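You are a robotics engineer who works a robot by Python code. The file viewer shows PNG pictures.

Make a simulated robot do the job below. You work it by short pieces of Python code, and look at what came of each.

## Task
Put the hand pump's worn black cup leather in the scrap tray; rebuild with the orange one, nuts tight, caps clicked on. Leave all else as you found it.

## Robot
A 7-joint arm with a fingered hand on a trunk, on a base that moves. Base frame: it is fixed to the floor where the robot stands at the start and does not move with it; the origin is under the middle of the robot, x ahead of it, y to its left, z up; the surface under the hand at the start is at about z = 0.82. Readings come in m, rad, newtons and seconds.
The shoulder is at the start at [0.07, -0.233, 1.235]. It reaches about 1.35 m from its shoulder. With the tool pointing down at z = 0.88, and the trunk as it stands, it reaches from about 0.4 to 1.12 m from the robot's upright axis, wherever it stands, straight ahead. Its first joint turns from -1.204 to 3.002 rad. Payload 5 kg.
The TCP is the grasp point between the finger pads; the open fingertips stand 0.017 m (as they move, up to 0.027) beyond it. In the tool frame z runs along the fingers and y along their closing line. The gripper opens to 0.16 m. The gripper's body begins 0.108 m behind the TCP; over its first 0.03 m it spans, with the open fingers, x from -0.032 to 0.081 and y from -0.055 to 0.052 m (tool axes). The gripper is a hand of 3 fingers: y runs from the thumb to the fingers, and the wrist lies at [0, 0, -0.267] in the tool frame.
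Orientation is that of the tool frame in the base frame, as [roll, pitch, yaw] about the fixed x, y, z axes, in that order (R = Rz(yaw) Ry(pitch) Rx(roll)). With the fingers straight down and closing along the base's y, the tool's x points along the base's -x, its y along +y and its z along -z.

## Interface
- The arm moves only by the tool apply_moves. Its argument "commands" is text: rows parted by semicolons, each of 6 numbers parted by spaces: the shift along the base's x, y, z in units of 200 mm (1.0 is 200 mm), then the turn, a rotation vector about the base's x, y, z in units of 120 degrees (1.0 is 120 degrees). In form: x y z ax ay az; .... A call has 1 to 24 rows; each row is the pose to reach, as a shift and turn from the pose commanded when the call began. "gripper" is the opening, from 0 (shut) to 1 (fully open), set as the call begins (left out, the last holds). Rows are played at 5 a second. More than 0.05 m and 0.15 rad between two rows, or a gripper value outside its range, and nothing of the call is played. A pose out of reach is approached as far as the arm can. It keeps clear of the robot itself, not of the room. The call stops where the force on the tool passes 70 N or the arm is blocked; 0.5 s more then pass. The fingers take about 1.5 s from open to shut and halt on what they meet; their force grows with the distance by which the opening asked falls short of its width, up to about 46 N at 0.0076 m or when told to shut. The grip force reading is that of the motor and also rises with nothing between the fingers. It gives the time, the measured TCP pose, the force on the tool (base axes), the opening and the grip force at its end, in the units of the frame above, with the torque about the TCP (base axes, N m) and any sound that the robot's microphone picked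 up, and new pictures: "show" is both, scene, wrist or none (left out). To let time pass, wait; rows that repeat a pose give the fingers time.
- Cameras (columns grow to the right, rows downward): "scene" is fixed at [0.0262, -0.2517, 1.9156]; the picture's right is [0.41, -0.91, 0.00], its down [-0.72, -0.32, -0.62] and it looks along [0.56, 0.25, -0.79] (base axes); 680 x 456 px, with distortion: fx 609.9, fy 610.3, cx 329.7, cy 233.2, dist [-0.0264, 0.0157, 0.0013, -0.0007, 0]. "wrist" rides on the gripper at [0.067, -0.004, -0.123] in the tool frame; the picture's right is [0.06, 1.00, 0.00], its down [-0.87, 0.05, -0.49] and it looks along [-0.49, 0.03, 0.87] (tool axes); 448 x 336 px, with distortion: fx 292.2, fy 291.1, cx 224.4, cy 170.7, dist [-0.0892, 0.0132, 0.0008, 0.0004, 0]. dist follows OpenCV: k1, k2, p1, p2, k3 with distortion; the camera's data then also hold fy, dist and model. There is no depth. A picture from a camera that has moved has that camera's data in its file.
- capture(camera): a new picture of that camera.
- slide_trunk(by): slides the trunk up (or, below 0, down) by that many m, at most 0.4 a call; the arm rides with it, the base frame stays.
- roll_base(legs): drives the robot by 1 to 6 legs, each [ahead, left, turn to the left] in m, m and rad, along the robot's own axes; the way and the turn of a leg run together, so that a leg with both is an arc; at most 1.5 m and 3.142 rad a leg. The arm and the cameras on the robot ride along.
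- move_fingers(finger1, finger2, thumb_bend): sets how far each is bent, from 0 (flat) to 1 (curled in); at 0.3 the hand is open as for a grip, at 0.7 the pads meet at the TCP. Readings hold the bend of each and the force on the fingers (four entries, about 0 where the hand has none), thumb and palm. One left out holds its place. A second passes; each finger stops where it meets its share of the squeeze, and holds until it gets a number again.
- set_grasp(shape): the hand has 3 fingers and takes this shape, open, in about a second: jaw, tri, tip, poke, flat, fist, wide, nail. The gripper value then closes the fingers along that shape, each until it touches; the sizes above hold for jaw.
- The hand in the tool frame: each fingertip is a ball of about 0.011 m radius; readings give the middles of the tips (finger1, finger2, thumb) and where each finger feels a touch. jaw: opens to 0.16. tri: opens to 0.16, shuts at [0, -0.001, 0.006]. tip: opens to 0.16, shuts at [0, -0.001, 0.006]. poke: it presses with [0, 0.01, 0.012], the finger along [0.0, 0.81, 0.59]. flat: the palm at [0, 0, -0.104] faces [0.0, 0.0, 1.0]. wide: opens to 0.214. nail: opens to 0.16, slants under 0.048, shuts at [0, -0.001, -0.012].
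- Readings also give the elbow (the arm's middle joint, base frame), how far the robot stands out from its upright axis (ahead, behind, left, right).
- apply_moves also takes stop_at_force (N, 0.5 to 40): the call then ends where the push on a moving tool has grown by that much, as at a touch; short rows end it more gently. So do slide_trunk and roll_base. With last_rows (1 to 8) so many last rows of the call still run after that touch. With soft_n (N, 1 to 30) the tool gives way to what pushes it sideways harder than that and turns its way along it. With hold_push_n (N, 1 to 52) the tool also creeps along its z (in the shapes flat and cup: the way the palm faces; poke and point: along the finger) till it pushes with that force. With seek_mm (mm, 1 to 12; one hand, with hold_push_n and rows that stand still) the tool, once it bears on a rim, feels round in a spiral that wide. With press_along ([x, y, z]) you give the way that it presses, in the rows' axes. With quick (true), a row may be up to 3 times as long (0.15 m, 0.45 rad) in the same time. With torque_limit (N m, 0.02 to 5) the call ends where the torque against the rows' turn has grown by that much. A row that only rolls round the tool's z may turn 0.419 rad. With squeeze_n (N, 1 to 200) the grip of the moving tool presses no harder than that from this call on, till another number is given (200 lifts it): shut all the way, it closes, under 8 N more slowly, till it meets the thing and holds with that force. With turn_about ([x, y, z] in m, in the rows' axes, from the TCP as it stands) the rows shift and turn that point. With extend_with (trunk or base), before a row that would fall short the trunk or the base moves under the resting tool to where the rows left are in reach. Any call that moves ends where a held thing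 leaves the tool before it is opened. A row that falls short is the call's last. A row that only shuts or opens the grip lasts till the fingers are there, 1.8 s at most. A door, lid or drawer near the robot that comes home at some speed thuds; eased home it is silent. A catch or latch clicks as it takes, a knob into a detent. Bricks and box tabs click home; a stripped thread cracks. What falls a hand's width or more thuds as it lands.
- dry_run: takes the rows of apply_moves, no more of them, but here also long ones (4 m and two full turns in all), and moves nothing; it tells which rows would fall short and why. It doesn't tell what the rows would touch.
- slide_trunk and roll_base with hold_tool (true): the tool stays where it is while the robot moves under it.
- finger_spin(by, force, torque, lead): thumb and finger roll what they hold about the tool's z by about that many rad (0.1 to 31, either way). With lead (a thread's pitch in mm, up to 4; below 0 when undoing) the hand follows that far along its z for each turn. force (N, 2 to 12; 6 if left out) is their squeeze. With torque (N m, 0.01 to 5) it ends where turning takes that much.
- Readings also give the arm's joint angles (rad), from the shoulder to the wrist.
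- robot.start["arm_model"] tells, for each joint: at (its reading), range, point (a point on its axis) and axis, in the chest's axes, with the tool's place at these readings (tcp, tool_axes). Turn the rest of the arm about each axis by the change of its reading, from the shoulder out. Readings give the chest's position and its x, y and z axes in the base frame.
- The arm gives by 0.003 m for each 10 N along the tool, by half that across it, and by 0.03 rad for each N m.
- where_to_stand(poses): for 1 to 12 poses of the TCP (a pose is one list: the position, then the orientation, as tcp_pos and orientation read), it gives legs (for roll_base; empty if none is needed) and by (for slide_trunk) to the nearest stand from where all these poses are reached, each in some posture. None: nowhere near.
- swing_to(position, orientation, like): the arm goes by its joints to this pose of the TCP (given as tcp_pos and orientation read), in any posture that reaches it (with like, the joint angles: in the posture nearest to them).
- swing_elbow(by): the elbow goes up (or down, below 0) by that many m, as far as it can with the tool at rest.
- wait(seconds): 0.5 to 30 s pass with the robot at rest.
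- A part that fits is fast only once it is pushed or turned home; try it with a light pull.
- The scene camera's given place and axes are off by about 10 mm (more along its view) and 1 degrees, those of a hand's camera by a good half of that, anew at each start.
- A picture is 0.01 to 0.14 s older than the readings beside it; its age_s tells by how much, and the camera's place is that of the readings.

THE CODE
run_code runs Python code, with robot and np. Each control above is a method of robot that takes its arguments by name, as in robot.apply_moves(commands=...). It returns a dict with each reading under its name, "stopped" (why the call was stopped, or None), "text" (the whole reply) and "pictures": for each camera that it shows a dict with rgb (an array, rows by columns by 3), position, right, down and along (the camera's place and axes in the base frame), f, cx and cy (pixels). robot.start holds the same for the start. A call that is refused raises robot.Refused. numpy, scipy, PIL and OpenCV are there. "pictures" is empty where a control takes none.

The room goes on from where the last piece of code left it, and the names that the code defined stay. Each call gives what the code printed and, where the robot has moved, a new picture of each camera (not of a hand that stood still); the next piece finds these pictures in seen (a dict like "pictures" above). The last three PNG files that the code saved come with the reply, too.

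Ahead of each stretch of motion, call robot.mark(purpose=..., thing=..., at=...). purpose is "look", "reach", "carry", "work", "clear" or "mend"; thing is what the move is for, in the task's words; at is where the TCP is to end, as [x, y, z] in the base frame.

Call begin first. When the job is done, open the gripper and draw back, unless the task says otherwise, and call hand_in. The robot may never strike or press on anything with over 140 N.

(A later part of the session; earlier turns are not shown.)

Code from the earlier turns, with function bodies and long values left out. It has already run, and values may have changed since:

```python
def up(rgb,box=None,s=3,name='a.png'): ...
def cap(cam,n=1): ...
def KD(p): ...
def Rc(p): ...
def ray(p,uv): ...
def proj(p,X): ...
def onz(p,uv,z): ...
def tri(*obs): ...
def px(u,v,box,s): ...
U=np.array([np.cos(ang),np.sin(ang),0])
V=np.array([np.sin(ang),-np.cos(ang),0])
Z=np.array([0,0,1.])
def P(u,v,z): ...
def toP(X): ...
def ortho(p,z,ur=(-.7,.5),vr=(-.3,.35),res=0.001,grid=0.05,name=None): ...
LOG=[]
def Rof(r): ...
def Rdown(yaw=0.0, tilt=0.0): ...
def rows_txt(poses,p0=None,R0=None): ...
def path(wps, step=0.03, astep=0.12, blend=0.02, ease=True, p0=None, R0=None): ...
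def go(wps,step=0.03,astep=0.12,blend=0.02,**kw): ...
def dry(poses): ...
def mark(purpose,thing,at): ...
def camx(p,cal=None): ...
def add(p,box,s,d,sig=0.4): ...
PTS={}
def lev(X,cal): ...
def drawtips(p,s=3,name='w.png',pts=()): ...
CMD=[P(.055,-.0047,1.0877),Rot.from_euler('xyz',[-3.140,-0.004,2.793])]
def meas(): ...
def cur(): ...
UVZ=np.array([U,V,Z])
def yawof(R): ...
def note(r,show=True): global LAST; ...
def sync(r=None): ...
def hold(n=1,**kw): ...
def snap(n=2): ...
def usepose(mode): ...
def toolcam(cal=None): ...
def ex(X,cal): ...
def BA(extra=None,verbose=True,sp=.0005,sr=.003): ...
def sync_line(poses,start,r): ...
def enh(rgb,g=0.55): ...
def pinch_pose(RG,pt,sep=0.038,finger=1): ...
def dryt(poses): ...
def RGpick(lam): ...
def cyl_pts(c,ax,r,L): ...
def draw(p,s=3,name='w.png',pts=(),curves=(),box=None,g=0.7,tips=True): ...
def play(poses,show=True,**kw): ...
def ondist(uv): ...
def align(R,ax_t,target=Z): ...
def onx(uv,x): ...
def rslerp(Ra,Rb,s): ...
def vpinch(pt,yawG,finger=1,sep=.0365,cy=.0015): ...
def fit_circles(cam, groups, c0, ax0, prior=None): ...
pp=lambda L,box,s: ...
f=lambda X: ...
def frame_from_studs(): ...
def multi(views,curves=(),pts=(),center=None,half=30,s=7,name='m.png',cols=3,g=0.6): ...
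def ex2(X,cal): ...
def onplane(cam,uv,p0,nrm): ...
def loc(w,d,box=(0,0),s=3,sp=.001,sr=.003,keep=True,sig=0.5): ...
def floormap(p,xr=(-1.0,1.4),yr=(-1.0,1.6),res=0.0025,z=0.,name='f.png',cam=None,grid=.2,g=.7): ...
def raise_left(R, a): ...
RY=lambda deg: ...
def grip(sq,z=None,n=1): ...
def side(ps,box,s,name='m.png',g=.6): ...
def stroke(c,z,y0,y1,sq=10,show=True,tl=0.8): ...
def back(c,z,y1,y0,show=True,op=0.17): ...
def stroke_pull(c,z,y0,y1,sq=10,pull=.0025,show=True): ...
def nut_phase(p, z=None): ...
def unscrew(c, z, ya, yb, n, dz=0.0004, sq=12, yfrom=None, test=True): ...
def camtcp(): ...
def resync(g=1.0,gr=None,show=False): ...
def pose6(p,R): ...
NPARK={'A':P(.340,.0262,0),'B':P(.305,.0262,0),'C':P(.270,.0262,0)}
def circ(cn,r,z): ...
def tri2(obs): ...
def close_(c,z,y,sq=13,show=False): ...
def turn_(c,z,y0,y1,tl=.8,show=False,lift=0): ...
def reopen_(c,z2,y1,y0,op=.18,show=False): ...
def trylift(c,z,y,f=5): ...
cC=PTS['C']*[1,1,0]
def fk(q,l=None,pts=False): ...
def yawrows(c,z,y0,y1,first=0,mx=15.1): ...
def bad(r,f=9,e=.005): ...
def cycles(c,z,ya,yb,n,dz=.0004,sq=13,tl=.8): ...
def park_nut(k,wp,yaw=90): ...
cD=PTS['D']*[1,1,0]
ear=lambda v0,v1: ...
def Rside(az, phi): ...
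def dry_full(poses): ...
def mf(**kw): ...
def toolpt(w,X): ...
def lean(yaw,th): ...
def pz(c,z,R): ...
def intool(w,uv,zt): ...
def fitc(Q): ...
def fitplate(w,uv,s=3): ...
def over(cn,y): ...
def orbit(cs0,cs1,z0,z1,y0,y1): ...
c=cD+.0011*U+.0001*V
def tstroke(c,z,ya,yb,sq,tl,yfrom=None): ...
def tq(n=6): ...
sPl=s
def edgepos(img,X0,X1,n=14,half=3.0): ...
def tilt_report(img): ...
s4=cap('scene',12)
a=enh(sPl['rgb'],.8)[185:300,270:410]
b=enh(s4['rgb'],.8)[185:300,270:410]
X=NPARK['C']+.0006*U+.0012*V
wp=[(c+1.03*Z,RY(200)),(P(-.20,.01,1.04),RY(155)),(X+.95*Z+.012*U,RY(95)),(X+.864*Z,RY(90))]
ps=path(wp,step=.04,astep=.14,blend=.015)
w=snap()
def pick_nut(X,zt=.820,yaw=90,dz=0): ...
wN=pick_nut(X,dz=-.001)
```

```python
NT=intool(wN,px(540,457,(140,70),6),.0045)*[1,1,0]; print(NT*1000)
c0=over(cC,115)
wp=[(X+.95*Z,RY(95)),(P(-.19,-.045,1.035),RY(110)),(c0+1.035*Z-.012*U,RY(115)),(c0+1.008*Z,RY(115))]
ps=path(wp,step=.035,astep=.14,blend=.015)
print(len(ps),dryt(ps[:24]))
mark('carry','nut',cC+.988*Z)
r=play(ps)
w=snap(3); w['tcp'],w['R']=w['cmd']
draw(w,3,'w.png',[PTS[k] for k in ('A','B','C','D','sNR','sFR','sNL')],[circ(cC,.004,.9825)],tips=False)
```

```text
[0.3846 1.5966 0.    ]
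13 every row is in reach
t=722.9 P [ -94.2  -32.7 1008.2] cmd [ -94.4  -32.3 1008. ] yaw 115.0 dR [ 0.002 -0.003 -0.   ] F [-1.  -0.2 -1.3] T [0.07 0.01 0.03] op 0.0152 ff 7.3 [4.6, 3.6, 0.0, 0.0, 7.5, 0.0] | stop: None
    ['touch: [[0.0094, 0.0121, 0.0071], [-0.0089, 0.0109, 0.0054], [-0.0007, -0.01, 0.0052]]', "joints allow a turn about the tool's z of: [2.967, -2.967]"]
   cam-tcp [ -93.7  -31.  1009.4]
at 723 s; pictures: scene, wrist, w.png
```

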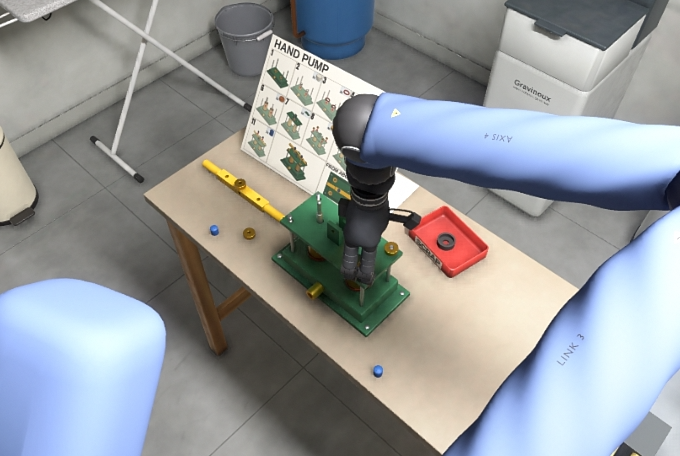

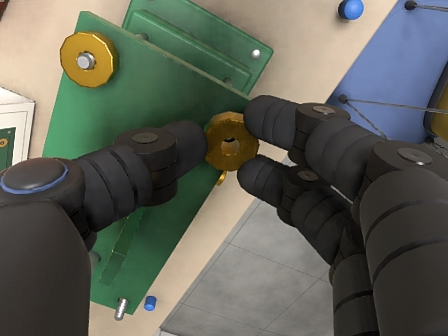

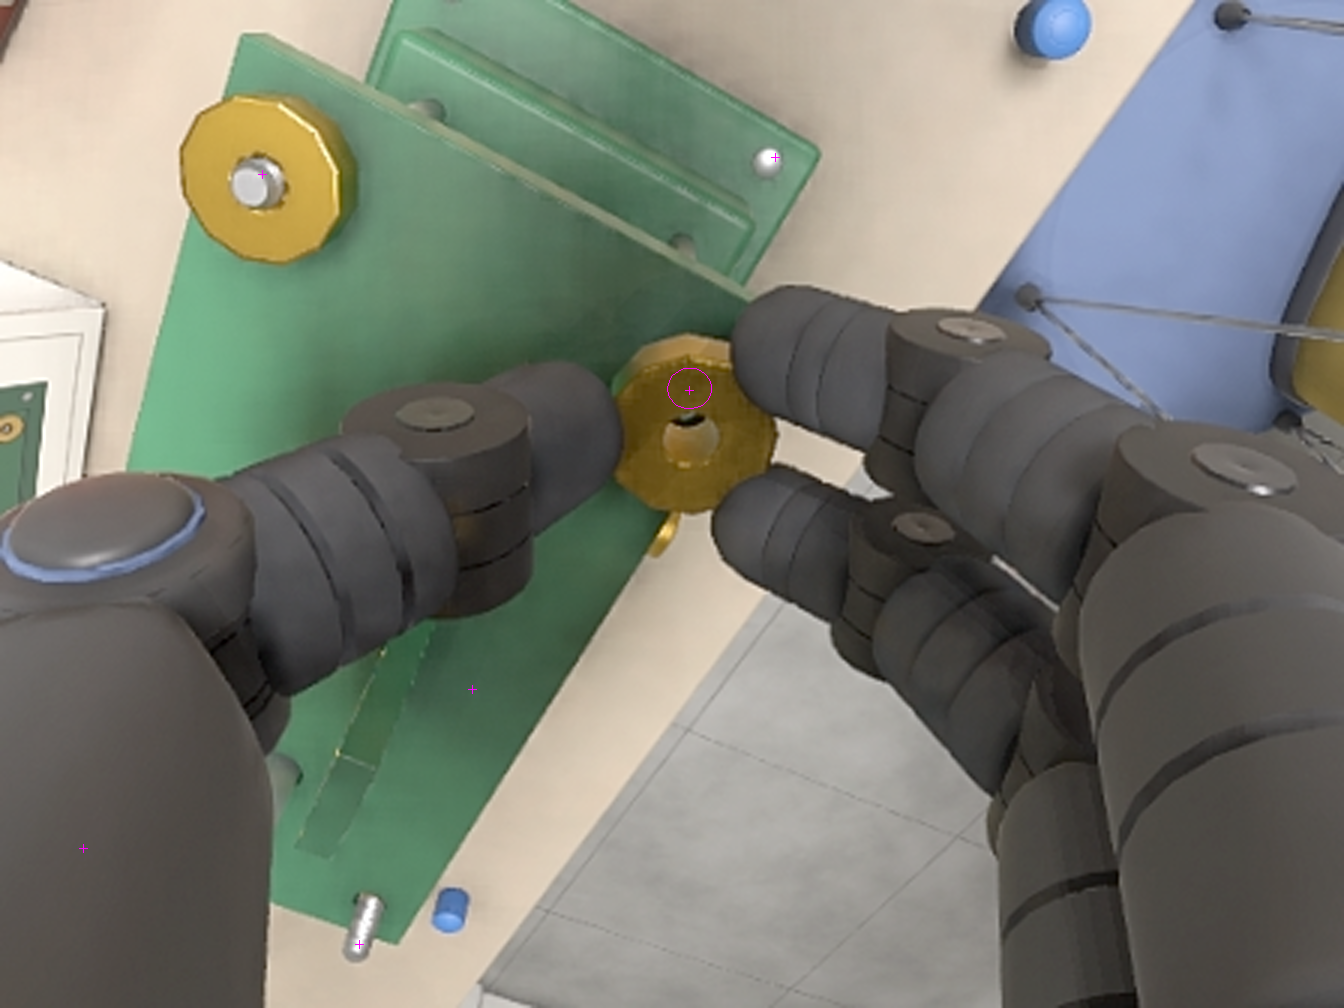

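```python
import inspect
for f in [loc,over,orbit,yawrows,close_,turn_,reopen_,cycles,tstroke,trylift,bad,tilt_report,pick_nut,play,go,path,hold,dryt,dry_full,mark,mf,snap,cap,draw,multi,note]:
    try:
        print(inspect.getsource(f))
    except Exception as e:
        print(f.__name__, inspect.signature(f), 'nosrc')
d=loc(w,{'D':(254,184),'sNR':(767,162),'A':(356,950)},keep=False,sp=.0015,sr=.003)
print(d, toP(cur()[0]) if True else 0)
print(NT)
```

```text
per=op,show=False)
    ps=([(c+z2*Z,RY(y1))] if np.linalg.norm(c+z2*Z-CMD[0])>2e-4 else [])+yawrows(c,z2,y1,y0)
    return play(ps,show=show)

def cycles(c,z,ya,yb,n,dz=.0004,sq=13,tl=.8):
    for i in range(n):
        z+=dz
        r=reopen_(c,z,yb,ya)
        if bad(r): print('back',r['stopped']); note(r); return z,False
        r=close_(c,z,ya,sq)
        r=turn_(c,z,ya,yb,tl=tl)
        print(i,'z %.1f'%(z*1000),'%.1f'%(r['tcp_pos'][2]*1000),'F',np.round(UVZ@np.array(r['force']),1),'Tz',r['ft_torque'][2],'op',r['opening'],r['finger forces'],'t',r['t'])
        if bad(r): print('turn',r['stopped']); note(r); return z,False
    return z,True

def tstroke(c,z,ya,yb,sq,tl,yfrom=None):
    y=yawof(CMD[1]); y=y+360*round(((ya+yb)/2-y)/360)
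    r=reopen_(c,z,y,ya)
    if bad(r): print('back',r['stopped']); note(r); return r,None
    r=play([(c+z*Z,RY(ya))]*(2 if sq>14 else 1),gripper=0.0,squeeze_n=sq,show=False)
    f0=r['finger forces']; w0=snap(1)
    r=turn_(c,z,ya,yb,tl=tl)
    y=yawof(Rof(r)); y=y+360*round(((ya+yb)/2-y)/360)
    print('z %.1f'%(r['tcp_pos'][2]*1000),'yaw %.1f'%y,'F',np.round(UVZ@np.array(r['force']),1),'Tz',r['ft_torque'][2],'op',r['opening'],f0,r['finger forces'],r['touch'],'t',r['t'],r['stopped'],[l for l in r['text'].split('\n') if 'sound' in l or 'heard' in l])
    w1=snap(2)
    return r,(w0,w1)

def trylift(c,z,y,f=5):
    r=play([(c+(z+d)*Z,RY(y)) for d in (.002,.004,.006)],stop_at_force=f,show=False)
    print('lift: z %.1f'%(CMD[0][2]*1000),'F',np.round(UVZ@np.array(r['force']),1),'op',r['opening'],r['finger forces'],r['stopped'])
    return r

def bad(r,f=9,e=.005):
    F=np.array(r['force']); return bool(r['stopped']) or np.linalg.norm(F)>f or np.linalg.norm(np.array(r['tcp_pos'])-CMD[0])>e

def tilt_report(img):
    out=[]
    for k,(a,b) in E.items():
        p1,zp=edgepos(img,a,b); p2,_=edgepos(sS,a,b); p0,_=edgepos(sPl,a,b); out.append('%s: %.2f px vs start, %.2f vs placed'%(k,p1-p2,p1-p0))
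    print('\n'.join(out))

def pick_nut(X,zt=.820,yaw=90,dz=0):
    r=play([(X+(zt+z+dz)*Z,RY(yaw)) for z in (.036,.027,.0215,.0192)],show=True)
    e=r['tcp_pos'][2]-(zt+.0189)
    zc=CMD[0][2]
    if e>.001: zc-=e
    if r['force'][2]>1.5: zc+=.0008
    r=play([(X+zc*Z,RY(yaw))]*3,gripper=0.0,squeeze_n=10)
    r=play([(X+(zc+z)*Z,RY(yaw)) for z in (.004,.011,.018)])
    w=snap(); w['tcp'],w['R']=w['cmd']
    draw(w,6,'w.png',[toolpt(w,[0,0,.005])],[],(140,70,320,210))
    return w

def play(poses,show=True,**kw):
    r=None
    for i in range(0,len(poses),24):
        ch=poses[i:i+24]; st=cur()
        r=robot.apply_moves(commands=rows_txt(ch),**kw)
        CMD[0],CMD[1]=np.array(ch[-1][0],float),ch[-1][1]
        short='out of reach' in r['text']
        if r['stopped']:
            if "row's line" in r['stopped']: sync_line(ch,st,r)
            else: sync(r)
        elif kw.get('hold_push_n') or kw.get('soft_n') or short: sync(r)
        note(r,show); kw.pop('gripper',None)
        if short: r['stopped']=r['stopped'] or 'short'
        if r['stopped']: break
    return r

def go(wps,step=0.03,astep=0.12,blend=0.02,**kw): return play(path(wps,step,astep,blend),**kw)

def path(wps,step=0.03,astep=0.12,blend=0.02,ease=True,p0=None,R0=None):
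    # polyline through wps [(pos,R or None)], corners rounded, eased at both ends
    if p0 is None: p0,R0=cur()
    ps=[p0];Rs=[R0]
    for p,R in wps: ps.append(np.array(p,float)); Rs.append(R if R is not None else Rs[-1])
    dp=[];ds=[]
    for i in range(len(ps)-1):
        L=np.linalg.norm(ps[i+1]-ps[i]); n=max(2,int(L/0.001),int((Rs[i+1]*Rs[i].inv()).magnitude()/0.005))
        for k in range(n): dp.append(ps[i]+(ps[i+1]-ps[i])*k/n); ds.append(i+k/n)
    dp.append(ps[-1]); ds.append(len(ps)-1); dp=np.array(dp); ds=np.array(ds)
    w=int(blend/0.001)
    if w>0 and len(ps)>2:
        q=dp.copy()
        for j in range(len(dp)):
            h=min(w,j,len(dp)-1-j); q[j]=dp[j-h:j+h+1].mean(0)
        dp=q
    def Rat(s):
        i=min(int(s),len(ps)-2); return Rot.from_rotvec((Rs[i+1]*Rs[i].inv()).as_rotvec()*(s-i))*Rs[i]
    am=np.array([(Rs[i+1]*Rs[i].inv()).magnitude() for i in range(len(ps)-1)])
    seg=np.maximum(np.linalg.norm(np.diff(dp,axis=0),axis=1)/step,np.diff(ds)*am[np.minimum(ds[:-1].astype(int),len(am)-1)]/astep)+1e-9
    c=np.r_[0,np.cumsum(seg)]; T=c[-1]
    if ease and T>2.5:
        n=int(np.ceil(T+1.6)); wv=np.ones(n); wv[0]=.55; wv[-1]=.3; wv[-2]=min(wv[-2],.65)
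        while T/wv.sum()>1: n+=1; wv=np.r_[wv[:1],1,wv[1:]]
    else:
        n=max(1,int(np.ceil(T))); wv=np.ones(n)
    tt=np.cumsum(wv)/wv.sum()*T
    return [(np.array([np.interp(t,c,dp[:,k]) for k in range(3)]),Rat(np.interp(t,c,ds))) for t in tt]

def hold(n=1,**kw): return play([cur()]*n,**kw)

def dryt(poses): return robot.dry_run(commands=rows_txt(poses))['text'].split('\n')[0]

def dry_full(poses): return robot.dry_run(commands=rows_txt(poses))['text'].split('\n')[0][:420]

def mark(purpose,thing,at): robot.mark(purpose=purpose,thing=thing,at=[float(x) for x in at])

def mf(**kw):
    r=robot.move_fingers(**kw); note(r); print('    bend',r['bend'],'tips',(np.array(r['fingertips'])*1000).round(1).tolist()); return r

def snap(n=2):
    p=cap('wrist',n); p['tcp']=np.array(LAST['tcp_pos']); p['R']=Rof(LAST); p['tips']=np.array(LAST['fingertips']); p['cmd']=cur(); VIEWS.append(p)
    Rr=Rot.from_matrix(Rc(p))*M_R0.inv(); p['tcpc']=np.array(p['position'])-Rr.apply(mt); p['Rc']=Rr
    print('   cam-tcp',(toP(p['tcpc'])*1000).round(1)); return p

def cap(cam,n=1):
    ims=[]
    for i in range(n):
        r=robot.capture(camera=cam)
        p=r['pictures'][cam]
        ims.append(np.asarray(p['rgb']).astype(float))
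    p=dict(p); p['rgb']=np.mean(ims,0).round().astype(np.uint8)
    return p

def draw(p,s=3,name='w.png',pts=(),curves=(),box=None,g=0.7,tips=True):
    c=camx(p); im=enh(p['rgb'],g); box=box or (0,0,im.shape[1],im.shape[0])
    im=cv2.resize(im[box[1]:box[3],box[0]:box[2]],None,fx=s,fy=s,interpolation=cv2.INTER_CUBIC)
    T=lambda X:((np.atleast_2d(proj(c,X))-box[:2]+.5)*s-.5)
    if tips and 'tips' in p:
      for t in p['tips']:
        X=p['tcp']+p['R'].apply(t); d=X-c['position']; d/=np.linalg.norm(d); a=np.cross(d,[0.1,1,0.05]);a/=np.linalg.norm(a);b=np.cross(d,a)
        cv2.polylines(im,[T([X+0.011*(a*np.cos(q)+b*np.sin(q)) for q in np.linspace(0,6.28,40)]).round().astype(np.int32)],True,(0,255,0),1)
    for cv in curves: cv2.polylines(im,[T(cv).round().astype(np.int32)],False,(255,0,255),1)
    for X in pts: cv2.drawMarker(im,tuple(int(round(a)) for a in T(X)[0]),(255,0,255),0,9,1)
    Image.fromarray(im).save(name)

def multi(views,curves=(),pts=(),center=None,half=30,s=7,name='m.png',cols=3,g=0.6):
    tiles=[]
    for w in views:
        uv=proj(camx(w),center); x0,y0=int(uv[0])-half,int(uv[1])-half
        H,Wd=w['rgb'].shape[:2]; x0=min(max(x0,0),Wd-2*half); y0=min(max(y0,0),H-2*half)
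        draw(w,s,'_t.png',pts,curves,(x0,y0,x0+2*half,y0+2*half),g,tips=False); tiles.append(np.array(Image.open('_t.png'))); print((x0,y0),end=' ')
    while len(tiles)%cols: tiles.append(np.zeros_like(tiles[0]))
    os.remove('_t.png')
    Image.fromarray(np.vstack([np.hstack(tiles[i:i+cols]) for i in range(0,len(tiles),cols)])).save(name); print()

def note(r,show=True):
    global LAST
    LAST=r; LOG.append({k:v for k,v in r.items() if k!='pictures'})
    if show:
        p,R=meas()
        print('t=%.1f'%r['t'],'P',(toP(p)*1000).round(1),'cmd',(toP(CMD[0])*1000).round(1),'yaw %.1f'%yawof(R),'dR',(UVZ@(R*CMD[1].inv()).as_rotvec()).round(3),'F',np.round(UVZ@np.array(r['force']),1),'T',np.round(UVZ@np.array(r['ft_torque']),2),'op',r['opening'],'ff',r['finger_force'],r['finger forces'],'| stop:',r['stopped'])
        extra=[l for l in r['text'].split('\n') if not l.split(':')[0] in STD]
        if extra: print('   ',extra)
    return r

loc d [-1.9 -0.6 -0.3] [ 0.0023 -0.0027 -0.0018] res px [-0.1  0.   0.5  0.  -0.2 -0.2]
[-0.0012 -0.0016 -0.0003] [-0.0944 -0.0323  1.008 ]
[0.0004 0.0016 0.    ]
at 723 s; pictures: none, as the robot has not moved
```

```python
d[2]=0; c0=over(cC,115)-d; print(toP(c0)*1000, toP(cC)*1000)
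mark('carry','nut',c0+.987*Z)
r=play([(c0+z*Z,RY(115)) for z in (1.005,1.000,.996,.993,.991,.989,.987,.985)],stop_at_force=2.5)
w=snap(4); w['tcp'],w['R']=w['cmd']
draw(w,3,'w.png',[PTS[k] for k in ('D','sNR','A')],[])
s=cap('scene',6)
multi([s],center=cC+.98*Z,half=40,s=10,name='m.png',cols=1)
```

```text
[-92.4718 -31.7522   0.    ] [-95.3773 -33.6261   0.    ]
t=725.0 P [-93.8 -31.4 988.3] cmd [-92.5 -31.8 988.3] yaw 115.0 dR [ 0.002 -0.003 -0.   ] F [-0.5  0.1 -0.5] T [-0.   -0.03  0.01] op 0.016 ff 8.7 [5.7, 4.1, 0.0, 0.0, 8.2, 0.1] | stop: stopped in row 8: the force on the tool changed by as much as was asked; the commanded pose now lies on the row's line, as far along as the tool got
    ['touch: [[0.0097, 0.0118, 0.0058], [-0.009, 0.0109, 0.0061], [0.0, -0.0111, 0.0044]]', "joints allow a turn about the tool's z of: [2.967, -2.967]", "stopped in row 8: the force on the tool changed by as much as was asked; the commanded pose now lies on the row's line, as far along as the tool got"]
   cam-tcp [-92.  -31.1 989.6]
(323, 232)
at 725 s; pictures: scene, wrist, w.png, m.png
```

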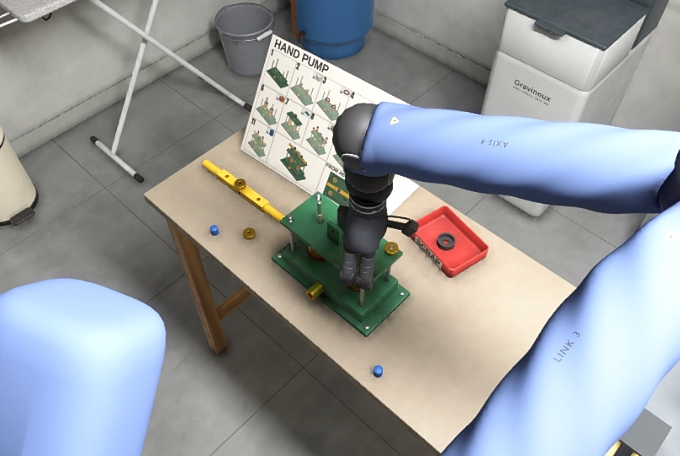

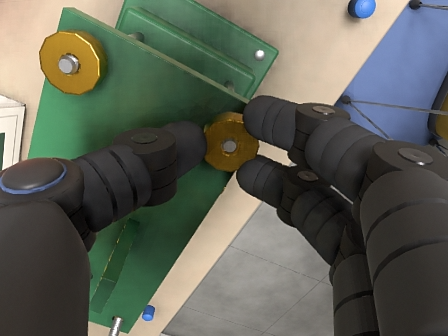

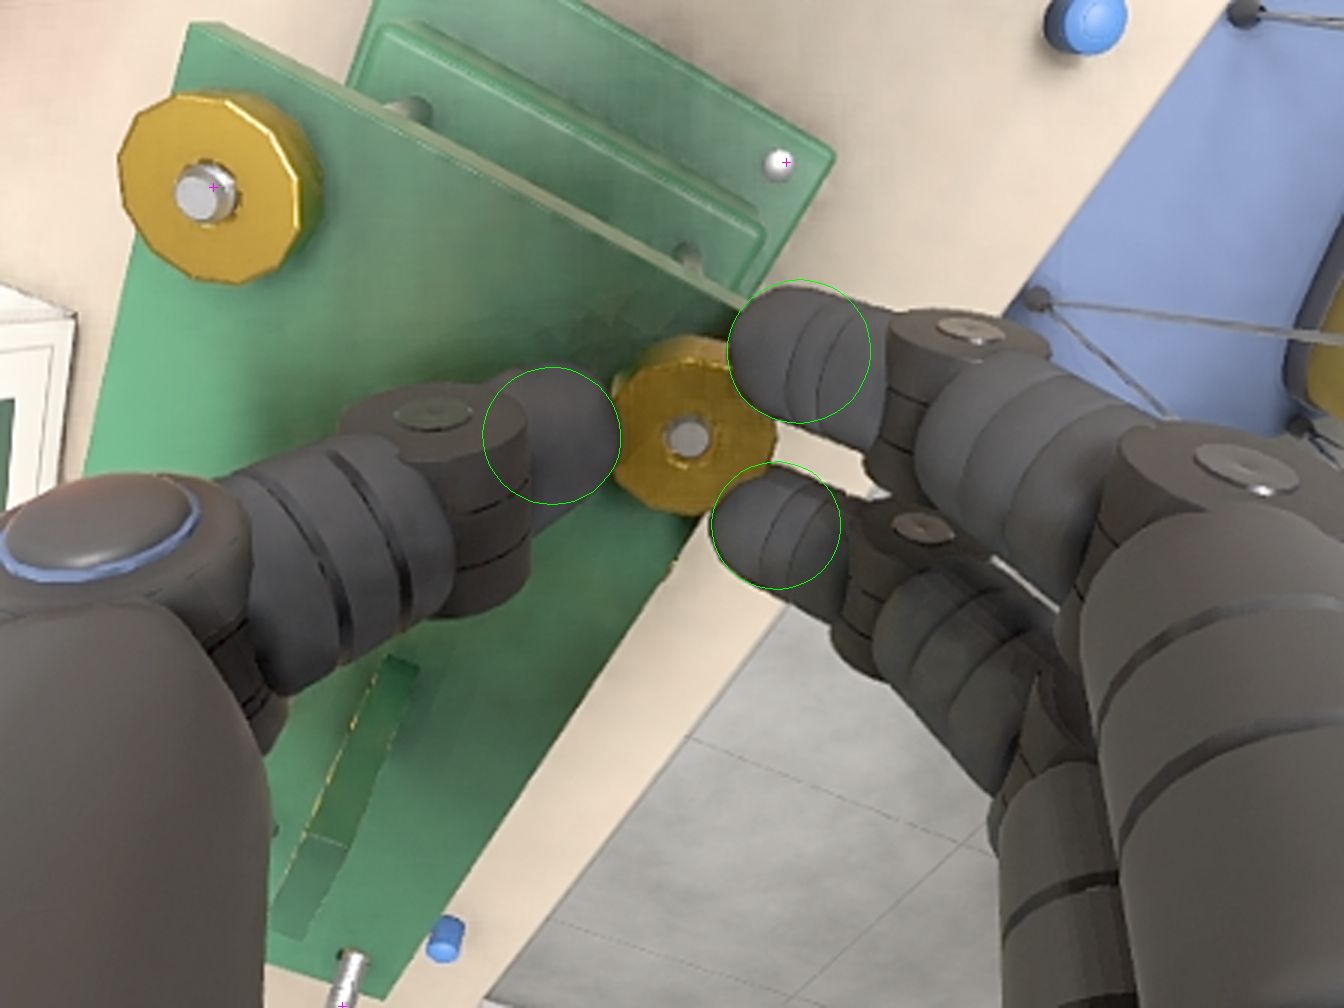

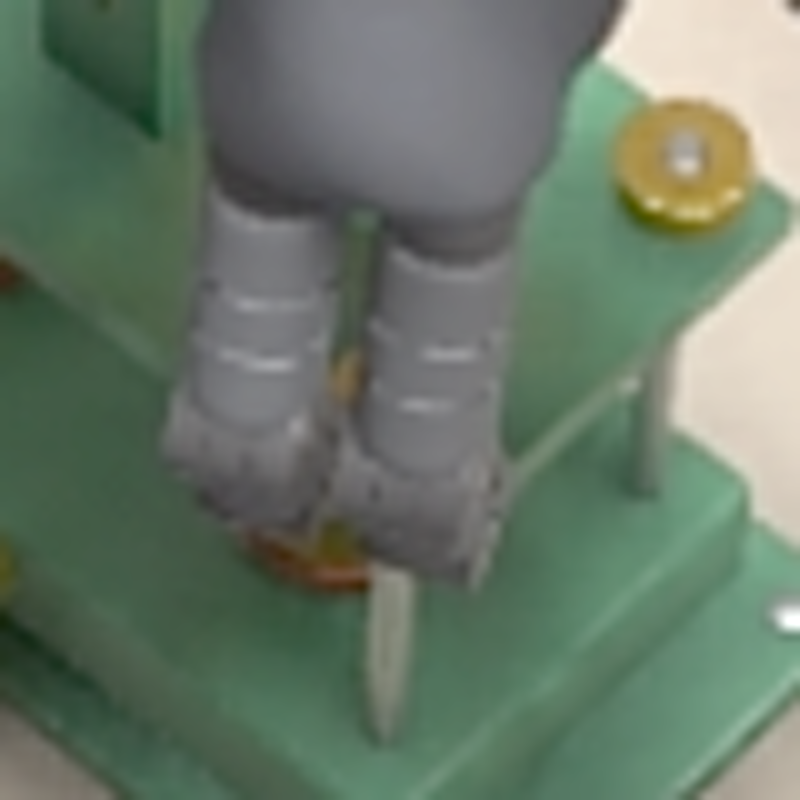

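```python
cs=c0+RY(115).apply(NT); cs1=cC+.0012*U+.0002*V
print(toP(cs)*1000,toP(cs1)*1000)
ps=orbit(cs,cs1,.9872,.9866,115,-5)
print(dryt(ps))
mark('work','nut',ps[-1][0])
r=play(ps,torque_limit=.5)
w=snap(4); w['tcp'],w['R']=w['cmd']
draw(w,3,'w.png',[PTS[k] for k in ('D','sNR','A','C')],[])
```

```text
[-93.4952 -33.0366   0.    ] [-94.1773 -33.4261   0.    ]
every row is in reach
t=728.4 P [-96.2 -33.9 987.1] cmd [-95.8 -33.2 986.6] yaw -5.0 dR [ 0.004 -0.    -0.   ] F [-2.3  1.8  1.7] T [-0.03  0.    0.04] op 0.0153 ff 9.9 [6.5, 5.4, 0.1, 0.1, 11.2, 0.1] | stop: None
    ['touch: [[0.0087, 0.0112, 0.0057], [-0.009, 0.0118, 0.0056], [0.0002, -0.0118, 0.0055]]', "joints allow a turn about the tool's z of: [0.873, -5.061]"]
   cam-tcp [-97.  -33.2 988.1]
at 728 s; pictures: scene, wrist, w.png
```

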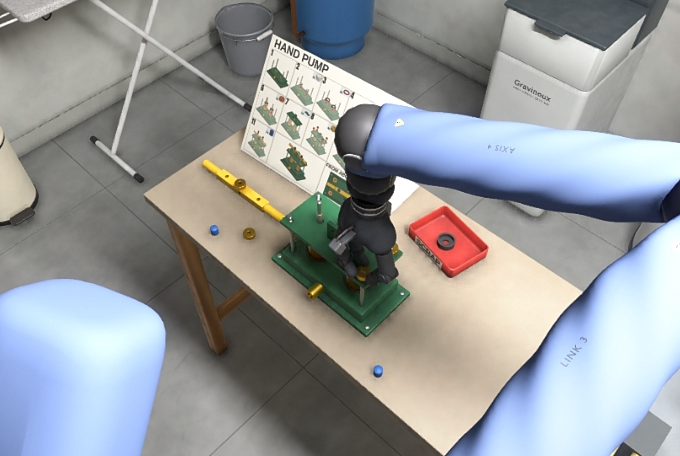

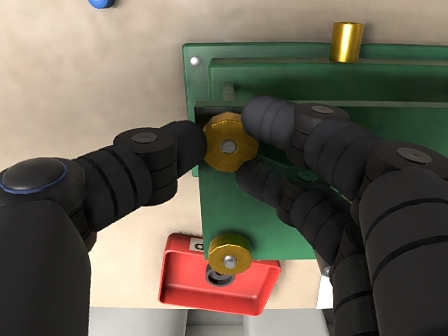

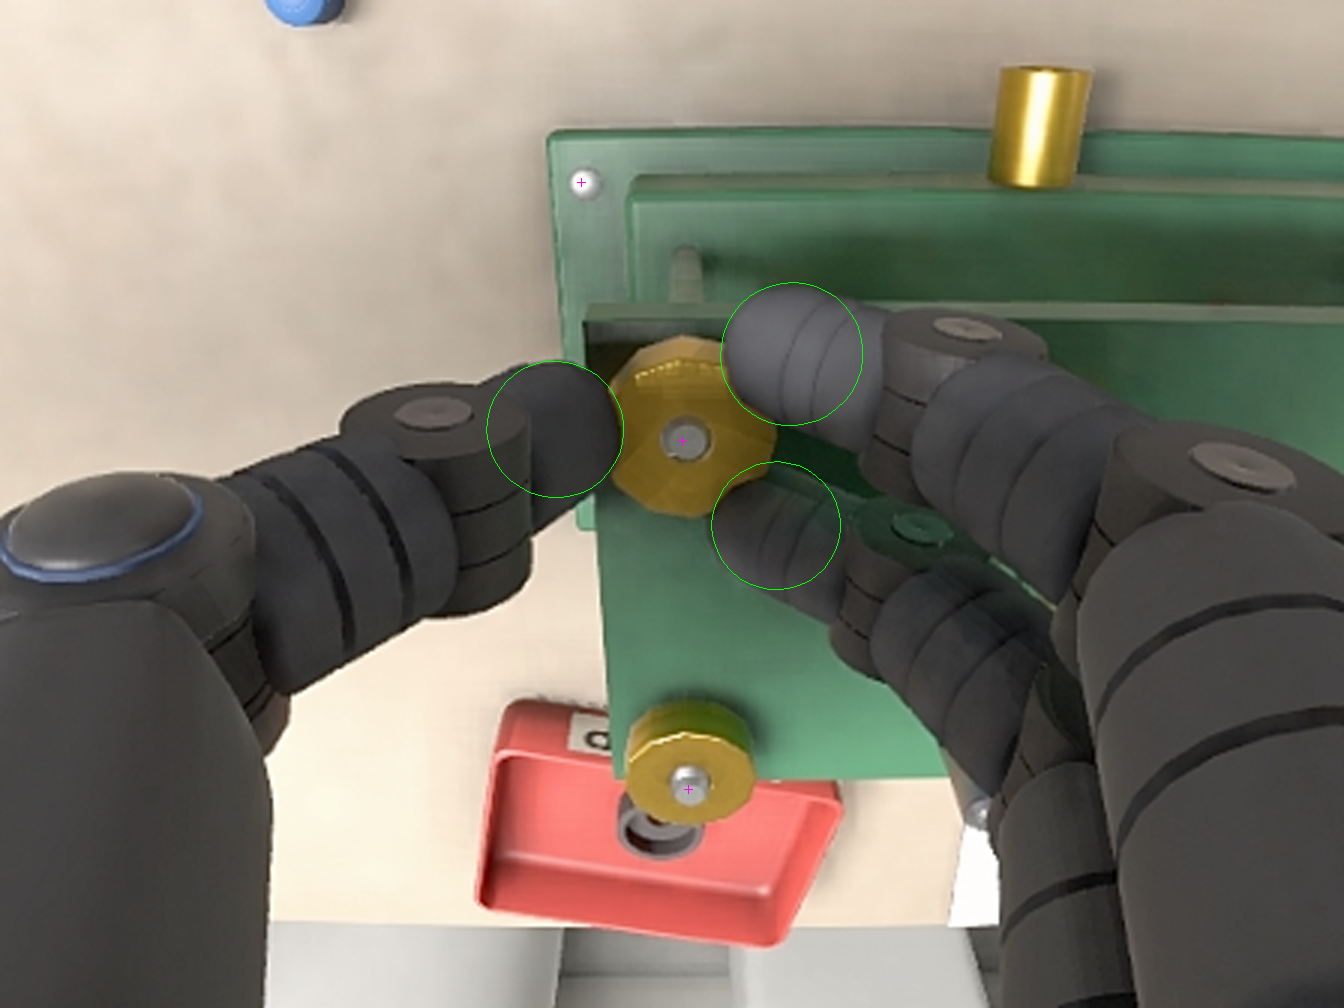

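```python
for i,l in enumerate(LOG):
    if 'roll' in l['text'].split('\n')[0] or 'rolled' in l['text']: print(i,l['t'],l['text'][:600].replace('\n',' | '))
print(len(LOG))
for l in LOG[-75:]:
    p=toP(np.array(l['tcp_pos']))*1000
    print('%.1f'%l['t'],p.round(1),'%.0f'%yawof(Rof(l)),'F',np.round(UVZ@np.array(l['force']),1),'Tz',l['ft_torque'][2],l['opening'],l['finger forces'][:2],l['finger forces'][4],(l['stopped'] or '')[:30])
```

```text
81 163.0 t: 163.0 | tcp_pos: [0.7056, 0.1412, 0.9858] | orientation: [-3.138, 0.004, -0.29] | force: [1.5, -0.1, -0.5] | mean force: [0.45, -0.46, 0.53] | ft_torque: [0.02, -0.01, 0.01] | opening: 0.0223 | finger_force: 0.1 | shape: tip | bend: [0.64, 0.64, 0.64] | finger forces: [0.0, 0.0, 0.1, 0.1, 0.5, 0.0] | fingertips: [[0.0155, 0.0217, 0.0074], [-0.0149, 0.0233, 0.0075], [0.0003, -0.024, 0.0057]] | touch: [-, -, [0.0002, -0.0126, 0.0053]] | joint angles: [2.094, 0.082, -2.014, 1.726, -1.096, 0.454, -1.215] | elbow: [0.5665, -0.2437, 1.4982] | trunk travel left (down, up): [-0.621, 0.319] | robot x, y, heading: [0.0018, 0.0016, 
395
595.0 [   4.4    7.  1033.5] 91 F [ 1.2 -0.2 -7.3] Tz 0.0 0.0363 [18.6, 19.5] 38.1 
598.5 [  3.1   7.  993.8] 91 F [ 1.2 -0.2 -4.7] Tz -0.02 0.0363 [18.9, 20.2] 38.6 stopped in row 13: the force o
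598.9 [  3.4   7.  993.6] 91 F [-1.1 -0.2 -0.9] Tz 0.01 0.0363 [19.0, 20.4] 39.2 
601.3 [  2.5   7.  993.6] 91 F [-0.7 -0.3  0.1] Tz 0.03 0.0578 [0.0, 0.0] 0.0 
602.9 [ -28.7    1.  1064.3] 90 F [ 0.1  1.4 -0.6] Tz -0.03 0.0581 [0.1, 0.0] 0.1 
606.3 [-291.8  -59.6  862.5] 90 F [-0.3 -0.3 -0.7] Tz -0.02 0.0314 [0.1, 0.0] 0.0 
607.5 [-293.8  -60.5  838.6] 90 F [1.  0.4 3.1] Tz 0.03 0.0316 [0.8, 1.3] 0.7 
608.2 [-293.9  -60.   838.9] 90 F [-0.4  1.6  4.4] Tz 0.02 0.0175 [1.1, 0.6] 5.8 
609.0 [-294.4  -60.6  838.7] 90 F [-0.8 -0.7 -0.4] Tz -0.01 0.0161 [4.0, 4.7] 8.1 
610.1 [-294.8  -59.6  855.9] 90 F [-0.3 -1.1 -1. ] Tz -0.03 0.0162 [4.1, 5.2] 8.5 
614.0 [ -93.5   46.7 1008.7] -160 F [ 0.2  0.5 -0.6] Tz -0.03 0.0162 [4.1, 5.2] 8.5 
616.4 [-92.4  44.8 987.9] -160 F [-0.3 -3.7 -0.4] Tz 0.0 0.016 [4.2, 6.8] 9.1 stopped in row 10: the force o
619.8 [-96.2  48.6 987. ] 80 F [ 1.4 -0.6  1.5] Tz 0.01 0.0161 [5.2, 6.5] 8.4 
621.7 [-96.   47.4 987.9] 80 F [-0.5 -0.8  0.1] Tz 0.0 0.029 [0.0, 0.0] 0.1 
624.1 [-94.7  45.1 987.7] -160 F [0.1 0.2 0. ] Tz 0.0 0.0289 [0.1, 0.1] 0.0 
625.2 [-95.   45.5 987.3] -160 F [-0.3 -0.5  0.2] Tz 0.02 0.0175 [2.5, 2.8] 5.0 
627.5 [-94.8  46.2 987.2] 80 F [1.6 0.5 0.3] Tz 0.02 0.0169 [4.3, 5.7] 8.8 
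628.7 [-94.5  46.5 987.7] 80 F [ 0.1 -0.  -0.1] Tz 0.01 0.0265 [0.0, 0.0] 0.1 
631.0 [-93.4  46.7 987.2] -160 F [ 0.1 -0.8 -0.2] Tz -0.01 0.0265 [0.0, 0.0] 0.1 
632.3 [-93.   46.3 986.8] -160 F [ 1.2 -1.5 -0.1] Tz -0.04 0.017 [4.2, 3.0] 8.0 
634.5 [-93.5  46.7 986.9] 80 F [ 1.4  3.9 -0.8] Tz 0.01 0.0151 [6.0, 4.9] 11.3 
635.7 [-94.6  45.3 985.9] 80 F [-0.3  0.6 -0.2] Tz 0.04 0.0287 [0.0, 0.1] 0.1 
638.0 [-94.5  45.5 985.9] -160 F [ 0.   0.1 -0.4] Tz -0.04 0.0284 [0.1, 0.1] 0.0 
639.1 [-94.6  45.6 985.5] -160 F [-1.1  0.8  0.8] Tz 0.02 0.0172 [1.8, 1.2] 2.0 
641.5 [-94.7  46.1 986.8] 80 F [-0.4 -1.2 -0.6] Tz 0.01 0.0162 [5.1, 3.8] 6.6 
642.7 [-94.6  45.9 987. ] 80 F [ 0.2 -0.6  0. ] Tz 0.02 0.0283 [0.0, 0.1] 0.0 
644.8 [-94.5  45.9 987.4] -160 F [ 0.4 -0.1 -0.1] Tz 0.02 0.0279 [0.1, 0.0] 0.0 
645.9 [-94.1  46.2 986.3] -160 F [-0.  -0.4 -0.4] Tz -0.03 0.0199 [2.7, 3.0] 6.6 
648.2 [-94.5  46.5 986.2] 80 F [-1.9  0.7 -0.6] Tz 0.0 0.0167 [7.1, 4.7] 9.2 
649.4 [-94.3  46.2 986.6] 80 F [ 0.8 -0.3 -0.2] Tz -0.03 0.0289 [0.0, 0.1] 0.1 
651.8 [-94.   45.9 986.2] -160 F [-0.5 -0.4  0.3] Tz 0.05 0.029 [0.1, 0.0] 0.0 
653.2 [-93.6  45.2 986.4] -160 F [-0.4 -0.7  0.4] Tz 0.01 0.0165 [2.9, 3.5] 6.8 
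655.5 [-94.4  47.1 986.2] 80 F [0.4 3.8 0.2] Tz 0.03 0.0156 [4.6, 6.2] 11.8 
656.8 [-93.8  45.6 987.5] 80 F [-0.4  0.6 -0.1] Tz 0.01 0.0275 [0.0, 0.0] 0.0 
659.2 [-94.   46.1 987.1] -160 F [-0.4  0.3 -0.8] Tz 0.02 0.0281 [0.1, 0.0] 0.1 
660.3 [-94.5  46.6 986.8] -160 F [0.7 0.1 0. ] Tz -0.01 0.0187 [3.4, 2.1] 6.5 
662.5 [-94.6  46.9 986.5] 80 F [0.2 3.1 0.1] Tz 0.04 0.018 [5.6, 5.1] 11.9 
663.7 [-94.8  47.  987. ] 80 F [-0.1 -0.8 -0.4] Tz 0.02 0.0279 [0.1, 0.0] 0.0 
666.0 [-95.6  46.  986.5] -160 F [ 0.1 -0.5 -0.5] Tz 0.0 0.028 [0.0, 0.0] 0.1 
667.7 [-95.3  45.9 986.3] -160 F [-1.2 -1.  -0.7] Tz -0.06 0.019 [6.3, 4.6] 9.0 
669.9 [-93.7  47.  986.9] 80 F [-3.2 -0.   0.2] Tz 0.0 0.0168 [11.3, 6.7] 14.3 
671.4 [-93.3  47.2 987.2] 80 F [-0.2  0.6 -0.7] Tz 0.0 0.0271 [0.0, 0.0] 0.0 
673.7 [-93.6  47.  987.1] -160 F [-0.2  0.1  0.3] Tz -0.03 0.0284 [0.1, 0.1] 0.1 
674.9 [-94.   46.1 986.7] -160 F [1.  0.4 0.4] Tz 0.02 0.0156 [6.8, 9.4] 15.3 
677.1 [-95.7  46.5 987.8] 80 F [-2.6  1.   1.2] Tz 0.02 0.0155 [9.1, 9.1] 15.3 
678.4 [-94.3  46.2 985.7] 80 F [-0.   0.2 -0.3] Tz 0.01 0.0287 [0.0, 0.0] 0.1 
680.8 [-95.4  46.2 987.5] -160 F [-0.3 -0.1  0.5] Tz -0.01 0.0287 [0.0, 0.0] 0.0 
682.0 [-95.   45.9 987. ] -160 F [0.4 0.9 0.6] Tz 0.01 0.0187 [4.5, 6.0] 10.1 
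684.3 [-93.9  45.7 990.6] 80 F [-1.3 -3.1 10.3] Tz 0.04 0.0141 [3.7, 4.7] 16.3 
685.7 [-95.   44.5 989.5] 80 F [ 0.4  0.9 -0.6] Tz 0.01 0.0303 [0.1, 0.0] 0.1 
687.3 [-94.3  45.3 988.3] 118 F [-0.1  0.8 -0.9] Tz 0.0 0.0299 [0.1, 0.0] 0.0 
687.9 [-95.5  47.2 986.1] 118 F [0.4 0.6 0.1] Tz -0.02 0.0299 [0.0, 0.1] 0.0 
689.4 [-94.6  47.3 984. ] 118 F [-1.5  0.3 -0.2] Tz 0.09 0.0169 [7.7, 7.9] 13.8 
690.0 [-94.8  47.3 983.8] 113 F [ 0.5  1.7 -0.1] Tz 0.03 0.0173 [10.7, 10.6] 20.2 
690.5 [-95.   47.3 983.9] 108 F [ 2.9  0.7 -0.6] Tz 0.03 0.0173 [9.8, 11.8] 20.2 
691.1 [-94.8  47.3 983.8] 103 F [-2.1  1.  -1.1] Tz 0.09 0.0173 [11.9, 10.9] 19.5 
691.7 [-94.9  47.1 983.7] 98 F [-0.1  2.1  0. ] Tz 0.05 0.0173 [11.1, 11.0] 20.4 
692.5 [-95.   47.  983.8] 80 F [-1.5  0.2 -0.5] Tz 0.08 0.0173 [12.3, 11.2] 19.6 
693.9 [-95.8  46.5 984.7] 80 F [-1.5 -0.8  1.2] Tz 0.03 0.0288 [0.0, 0.1] 0.0 
696.4 [-94.7  46.7 984.2] -160 F [ 0.4  0.1 -0.5] Tz 0.0 0.0287 [0.0, 0.0] 0.1 
697.7 [-93.7  47.  984.4] -160 F [2.5 1.2 0.2] Tz -0.05 0.0187 [9.4, 8.8] 18.2 
699.9 [-96.1  47.8 985.3] 80 F [-4.1  2.  -0.3] Tz 0.07 0.0173 [12.2, 8.4] 19.0 
702.1 [-95.   45.9 985.5] -160 F [4.7 3.1 0.5] Tz -0.04 0.0172 [11.9, 10.5] 19.2 
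704.2 [-94.7  45.8 985.3] -160 F [ 0.1 -0.4  0.1] Tz -0.02 0.0278 [0.0, 0.1] 0.0 
706.7 [-95.6  45.6 985. ] 90 F [ 0.1 -0.1 -0.2] Tz -0.01 0.0264 [0.1, 0.0] 0.0 
708.0 [-95.   45.1 984.9] 90 F [-0.7  3.2 -0.5] Tz 0.05 0.0169 [5.4, 5.9] 12.4 
710.1 [-94.1  45.6 987.6] -160 F [ 3.5 -2.6  0.6] Tz -0.03 0.0163 [5.3, 6.8] 13.7 
712.2 [-94.1  45.5 987.9] -159 F [0.3 0.1 0.7] Tz 0.01 0.032 [0.0, 0.0] 0.0 
716.3 [-349.8  -58.1  865.5] 90 F [-0.1 -0.3 -0.4] Tz 0.01 0.0319 [0.1, 0.0] 0.0 
717.3 [-349.7  -59.1  837.9] 90 F [ 0.  -0.5  2. ] Tz 0.01 0.0319 [2.0, 0.0] 0.0 
718.9 [-349.9  -59.3  838.4] 90 F [ 0.2 -0.3 -0.5] Tz 0.01 0.0148 [4.5, 3.0] 7.2 
719.8 [-349.1  -59.7  857.4] 90 F [ 0.3 -0.1 -0.1] Tz -0.01 0.0149 [4.4, 3.0] 7.3 
722.9 [ -94.2  -32.7 1008.2] 115 F [-1.  -0.2 -1.3] Tz 0.03 0.0152 [4.6, 3.6] 7.5 
725.0 [-93.8 -31.4 988.3] 115 F [-0.5  0.1 -0.5] Tz 0.01 0.016 [5.7, 4.1] 8.2 stopped in row 8: the force on
728.4 [-96.2 -33.9 987.1] -5 F [-2.3  1.8  1.7] Tz 0.04 0.0153 [6.5, 5.4] 11.2
at 728 s; pictures: none, as the robot has not moved
```

```python
c=cC+.0009*U+.0002*V
mark('work','nut',c+.9855*Z)
z,ok=cycles(c,.9872,115,-5,6,dz=-.00028,sq=13,tl=.3)
w=snap(4); w['tcp'],w['R']=w['cmd']
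draw(w,6,'w.png',[PTS[k] for k in ('D','C')],[],(150,90,310,290))
tilt_report(cap('scene',12))
```

```text
0 z 986.9 986.8 F [ 0.7 -3.7  0.1] Tz 0.01 op 0.017 [7.5, 6.9, 0.0, 0.1, 10.0, 0.0] t 735.5
1 z 986.6 986.3 F [ 0.1 -3.  -0.2] Tz 0.03 op 0.0166 [7.8, 5.4, 0.0, 0.0, 10.7, 0.0] t 742.5
2 z 986.4 985.2 F [ 0.3 -1.3 -0.3] Tz 0.02 op 0.0158 [6.1, 7.0, 0.0, 0.1, 10.0, 0.0] t 749.4
3 z 986.1 985.0 F [ 2.8 -0.8  0.8] Tz 0.01 op 0.0172 [7.7, 7.3, 0.0, 0.0, 10.3, 0.0] t 756.3
4 z 985.8 986.1 F [ 3.1 -2.9  0.7] Tz 0.02 op 0.0157 [9.7, 6.0, 0.0, 0.0, 10.1, 0.1] t 763.5
5 z 985.5 985.9 F [ 0.3 -3.7 -0.6] Tz 0.04 op 0.0156 [7.1, 6.5, 0.1, 0.1, 9.9, 0.0] t 770.8
   cam-tcp [-94.5 -32.7 986.3]
left edge near A: 0.64 px vs start, 0.01 vs placed
left edge near B: 0.66 px vs start, 0.07 vs placed
right edge near C: 2.49 px vs start, 2.48 vs placed
front edge near A: 0.36 px vs start, 0.26 vs placed
ear top: 1.18 px vs start, 1.18 vs placed
at 771 s; pictures: scene, wrist, w.png
```

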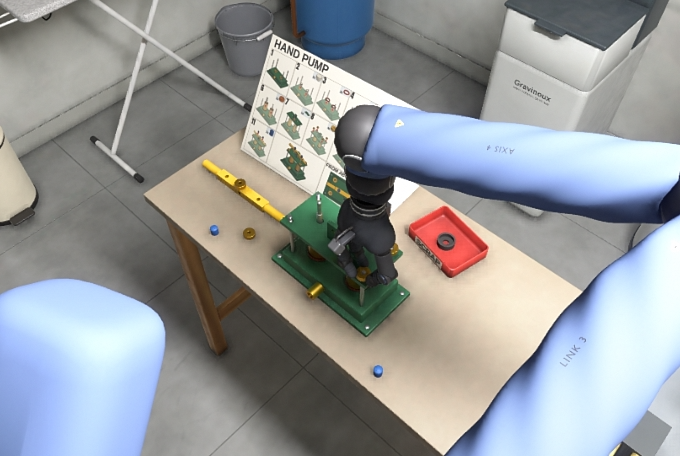

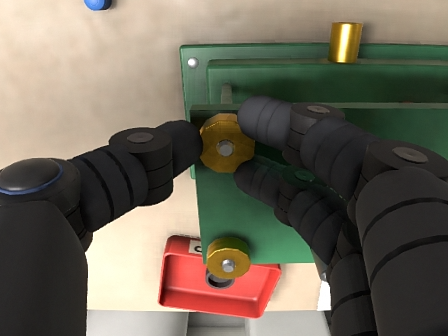

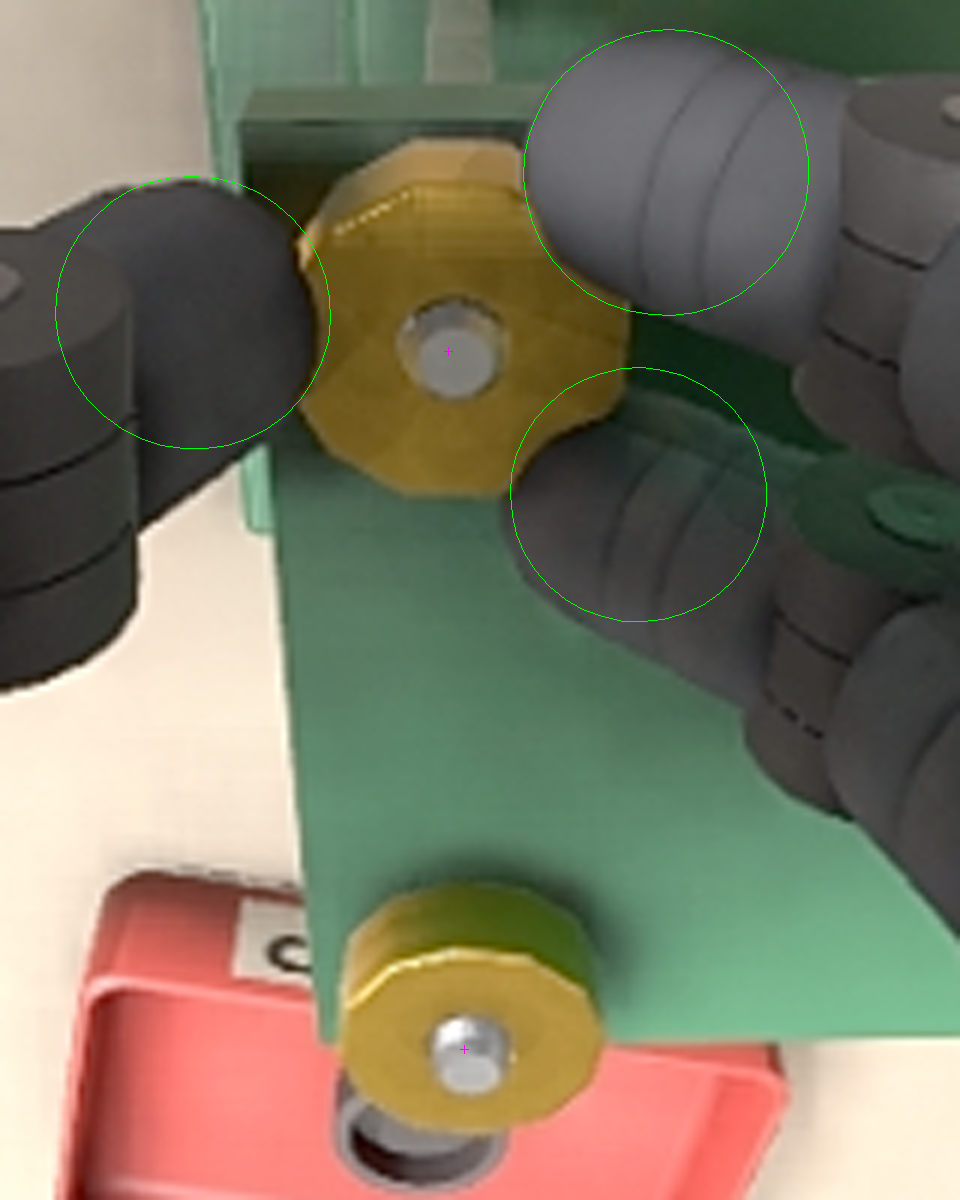

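```python
c=cC+.0011*U-.0001*V
z,ok=cycles(c,z,115,-5,2,dz=-.0002,sq=13,tl=.3)
w=snap(4); w['tcp'],w['R']=w['cmd']
draw(w,6,'w.png',[PTS[k] for k in ('D','C')],[],(150,90,310,290))
tilt_report(cap('scene',12))
```

```text
0 z 985.3 984.3 F [-1.4 -0.7 -0.7] Tz 0.03 op 0.0172 [5.7, 5.9, 0.0, 0.0, 10.3, 0.0] t 777.9
1 z 985.1 985.2 F [ 2.7 -0.8 -0.7] Tz 0.05 op 0.0171 [6.9, 6.8, 0.0, 0.1, 7.7, 0.0] t 785.2
   cam-tcp [-94.3 -34.1 984.9]
left edge near A: 0.76 px vs start, 0.13 vs placed
left edge near B: 0.67 px vs start, 0.08 vs placed
right edge near C: 2.62 px vs start, 2.60 vs placed
front edge near A: 0.42 px vs start, 0.32 vs placed
ear top: 0.08 px vs start, 0.08 vs placed
at 785 s; pictures: scene, wrist, w.png
```

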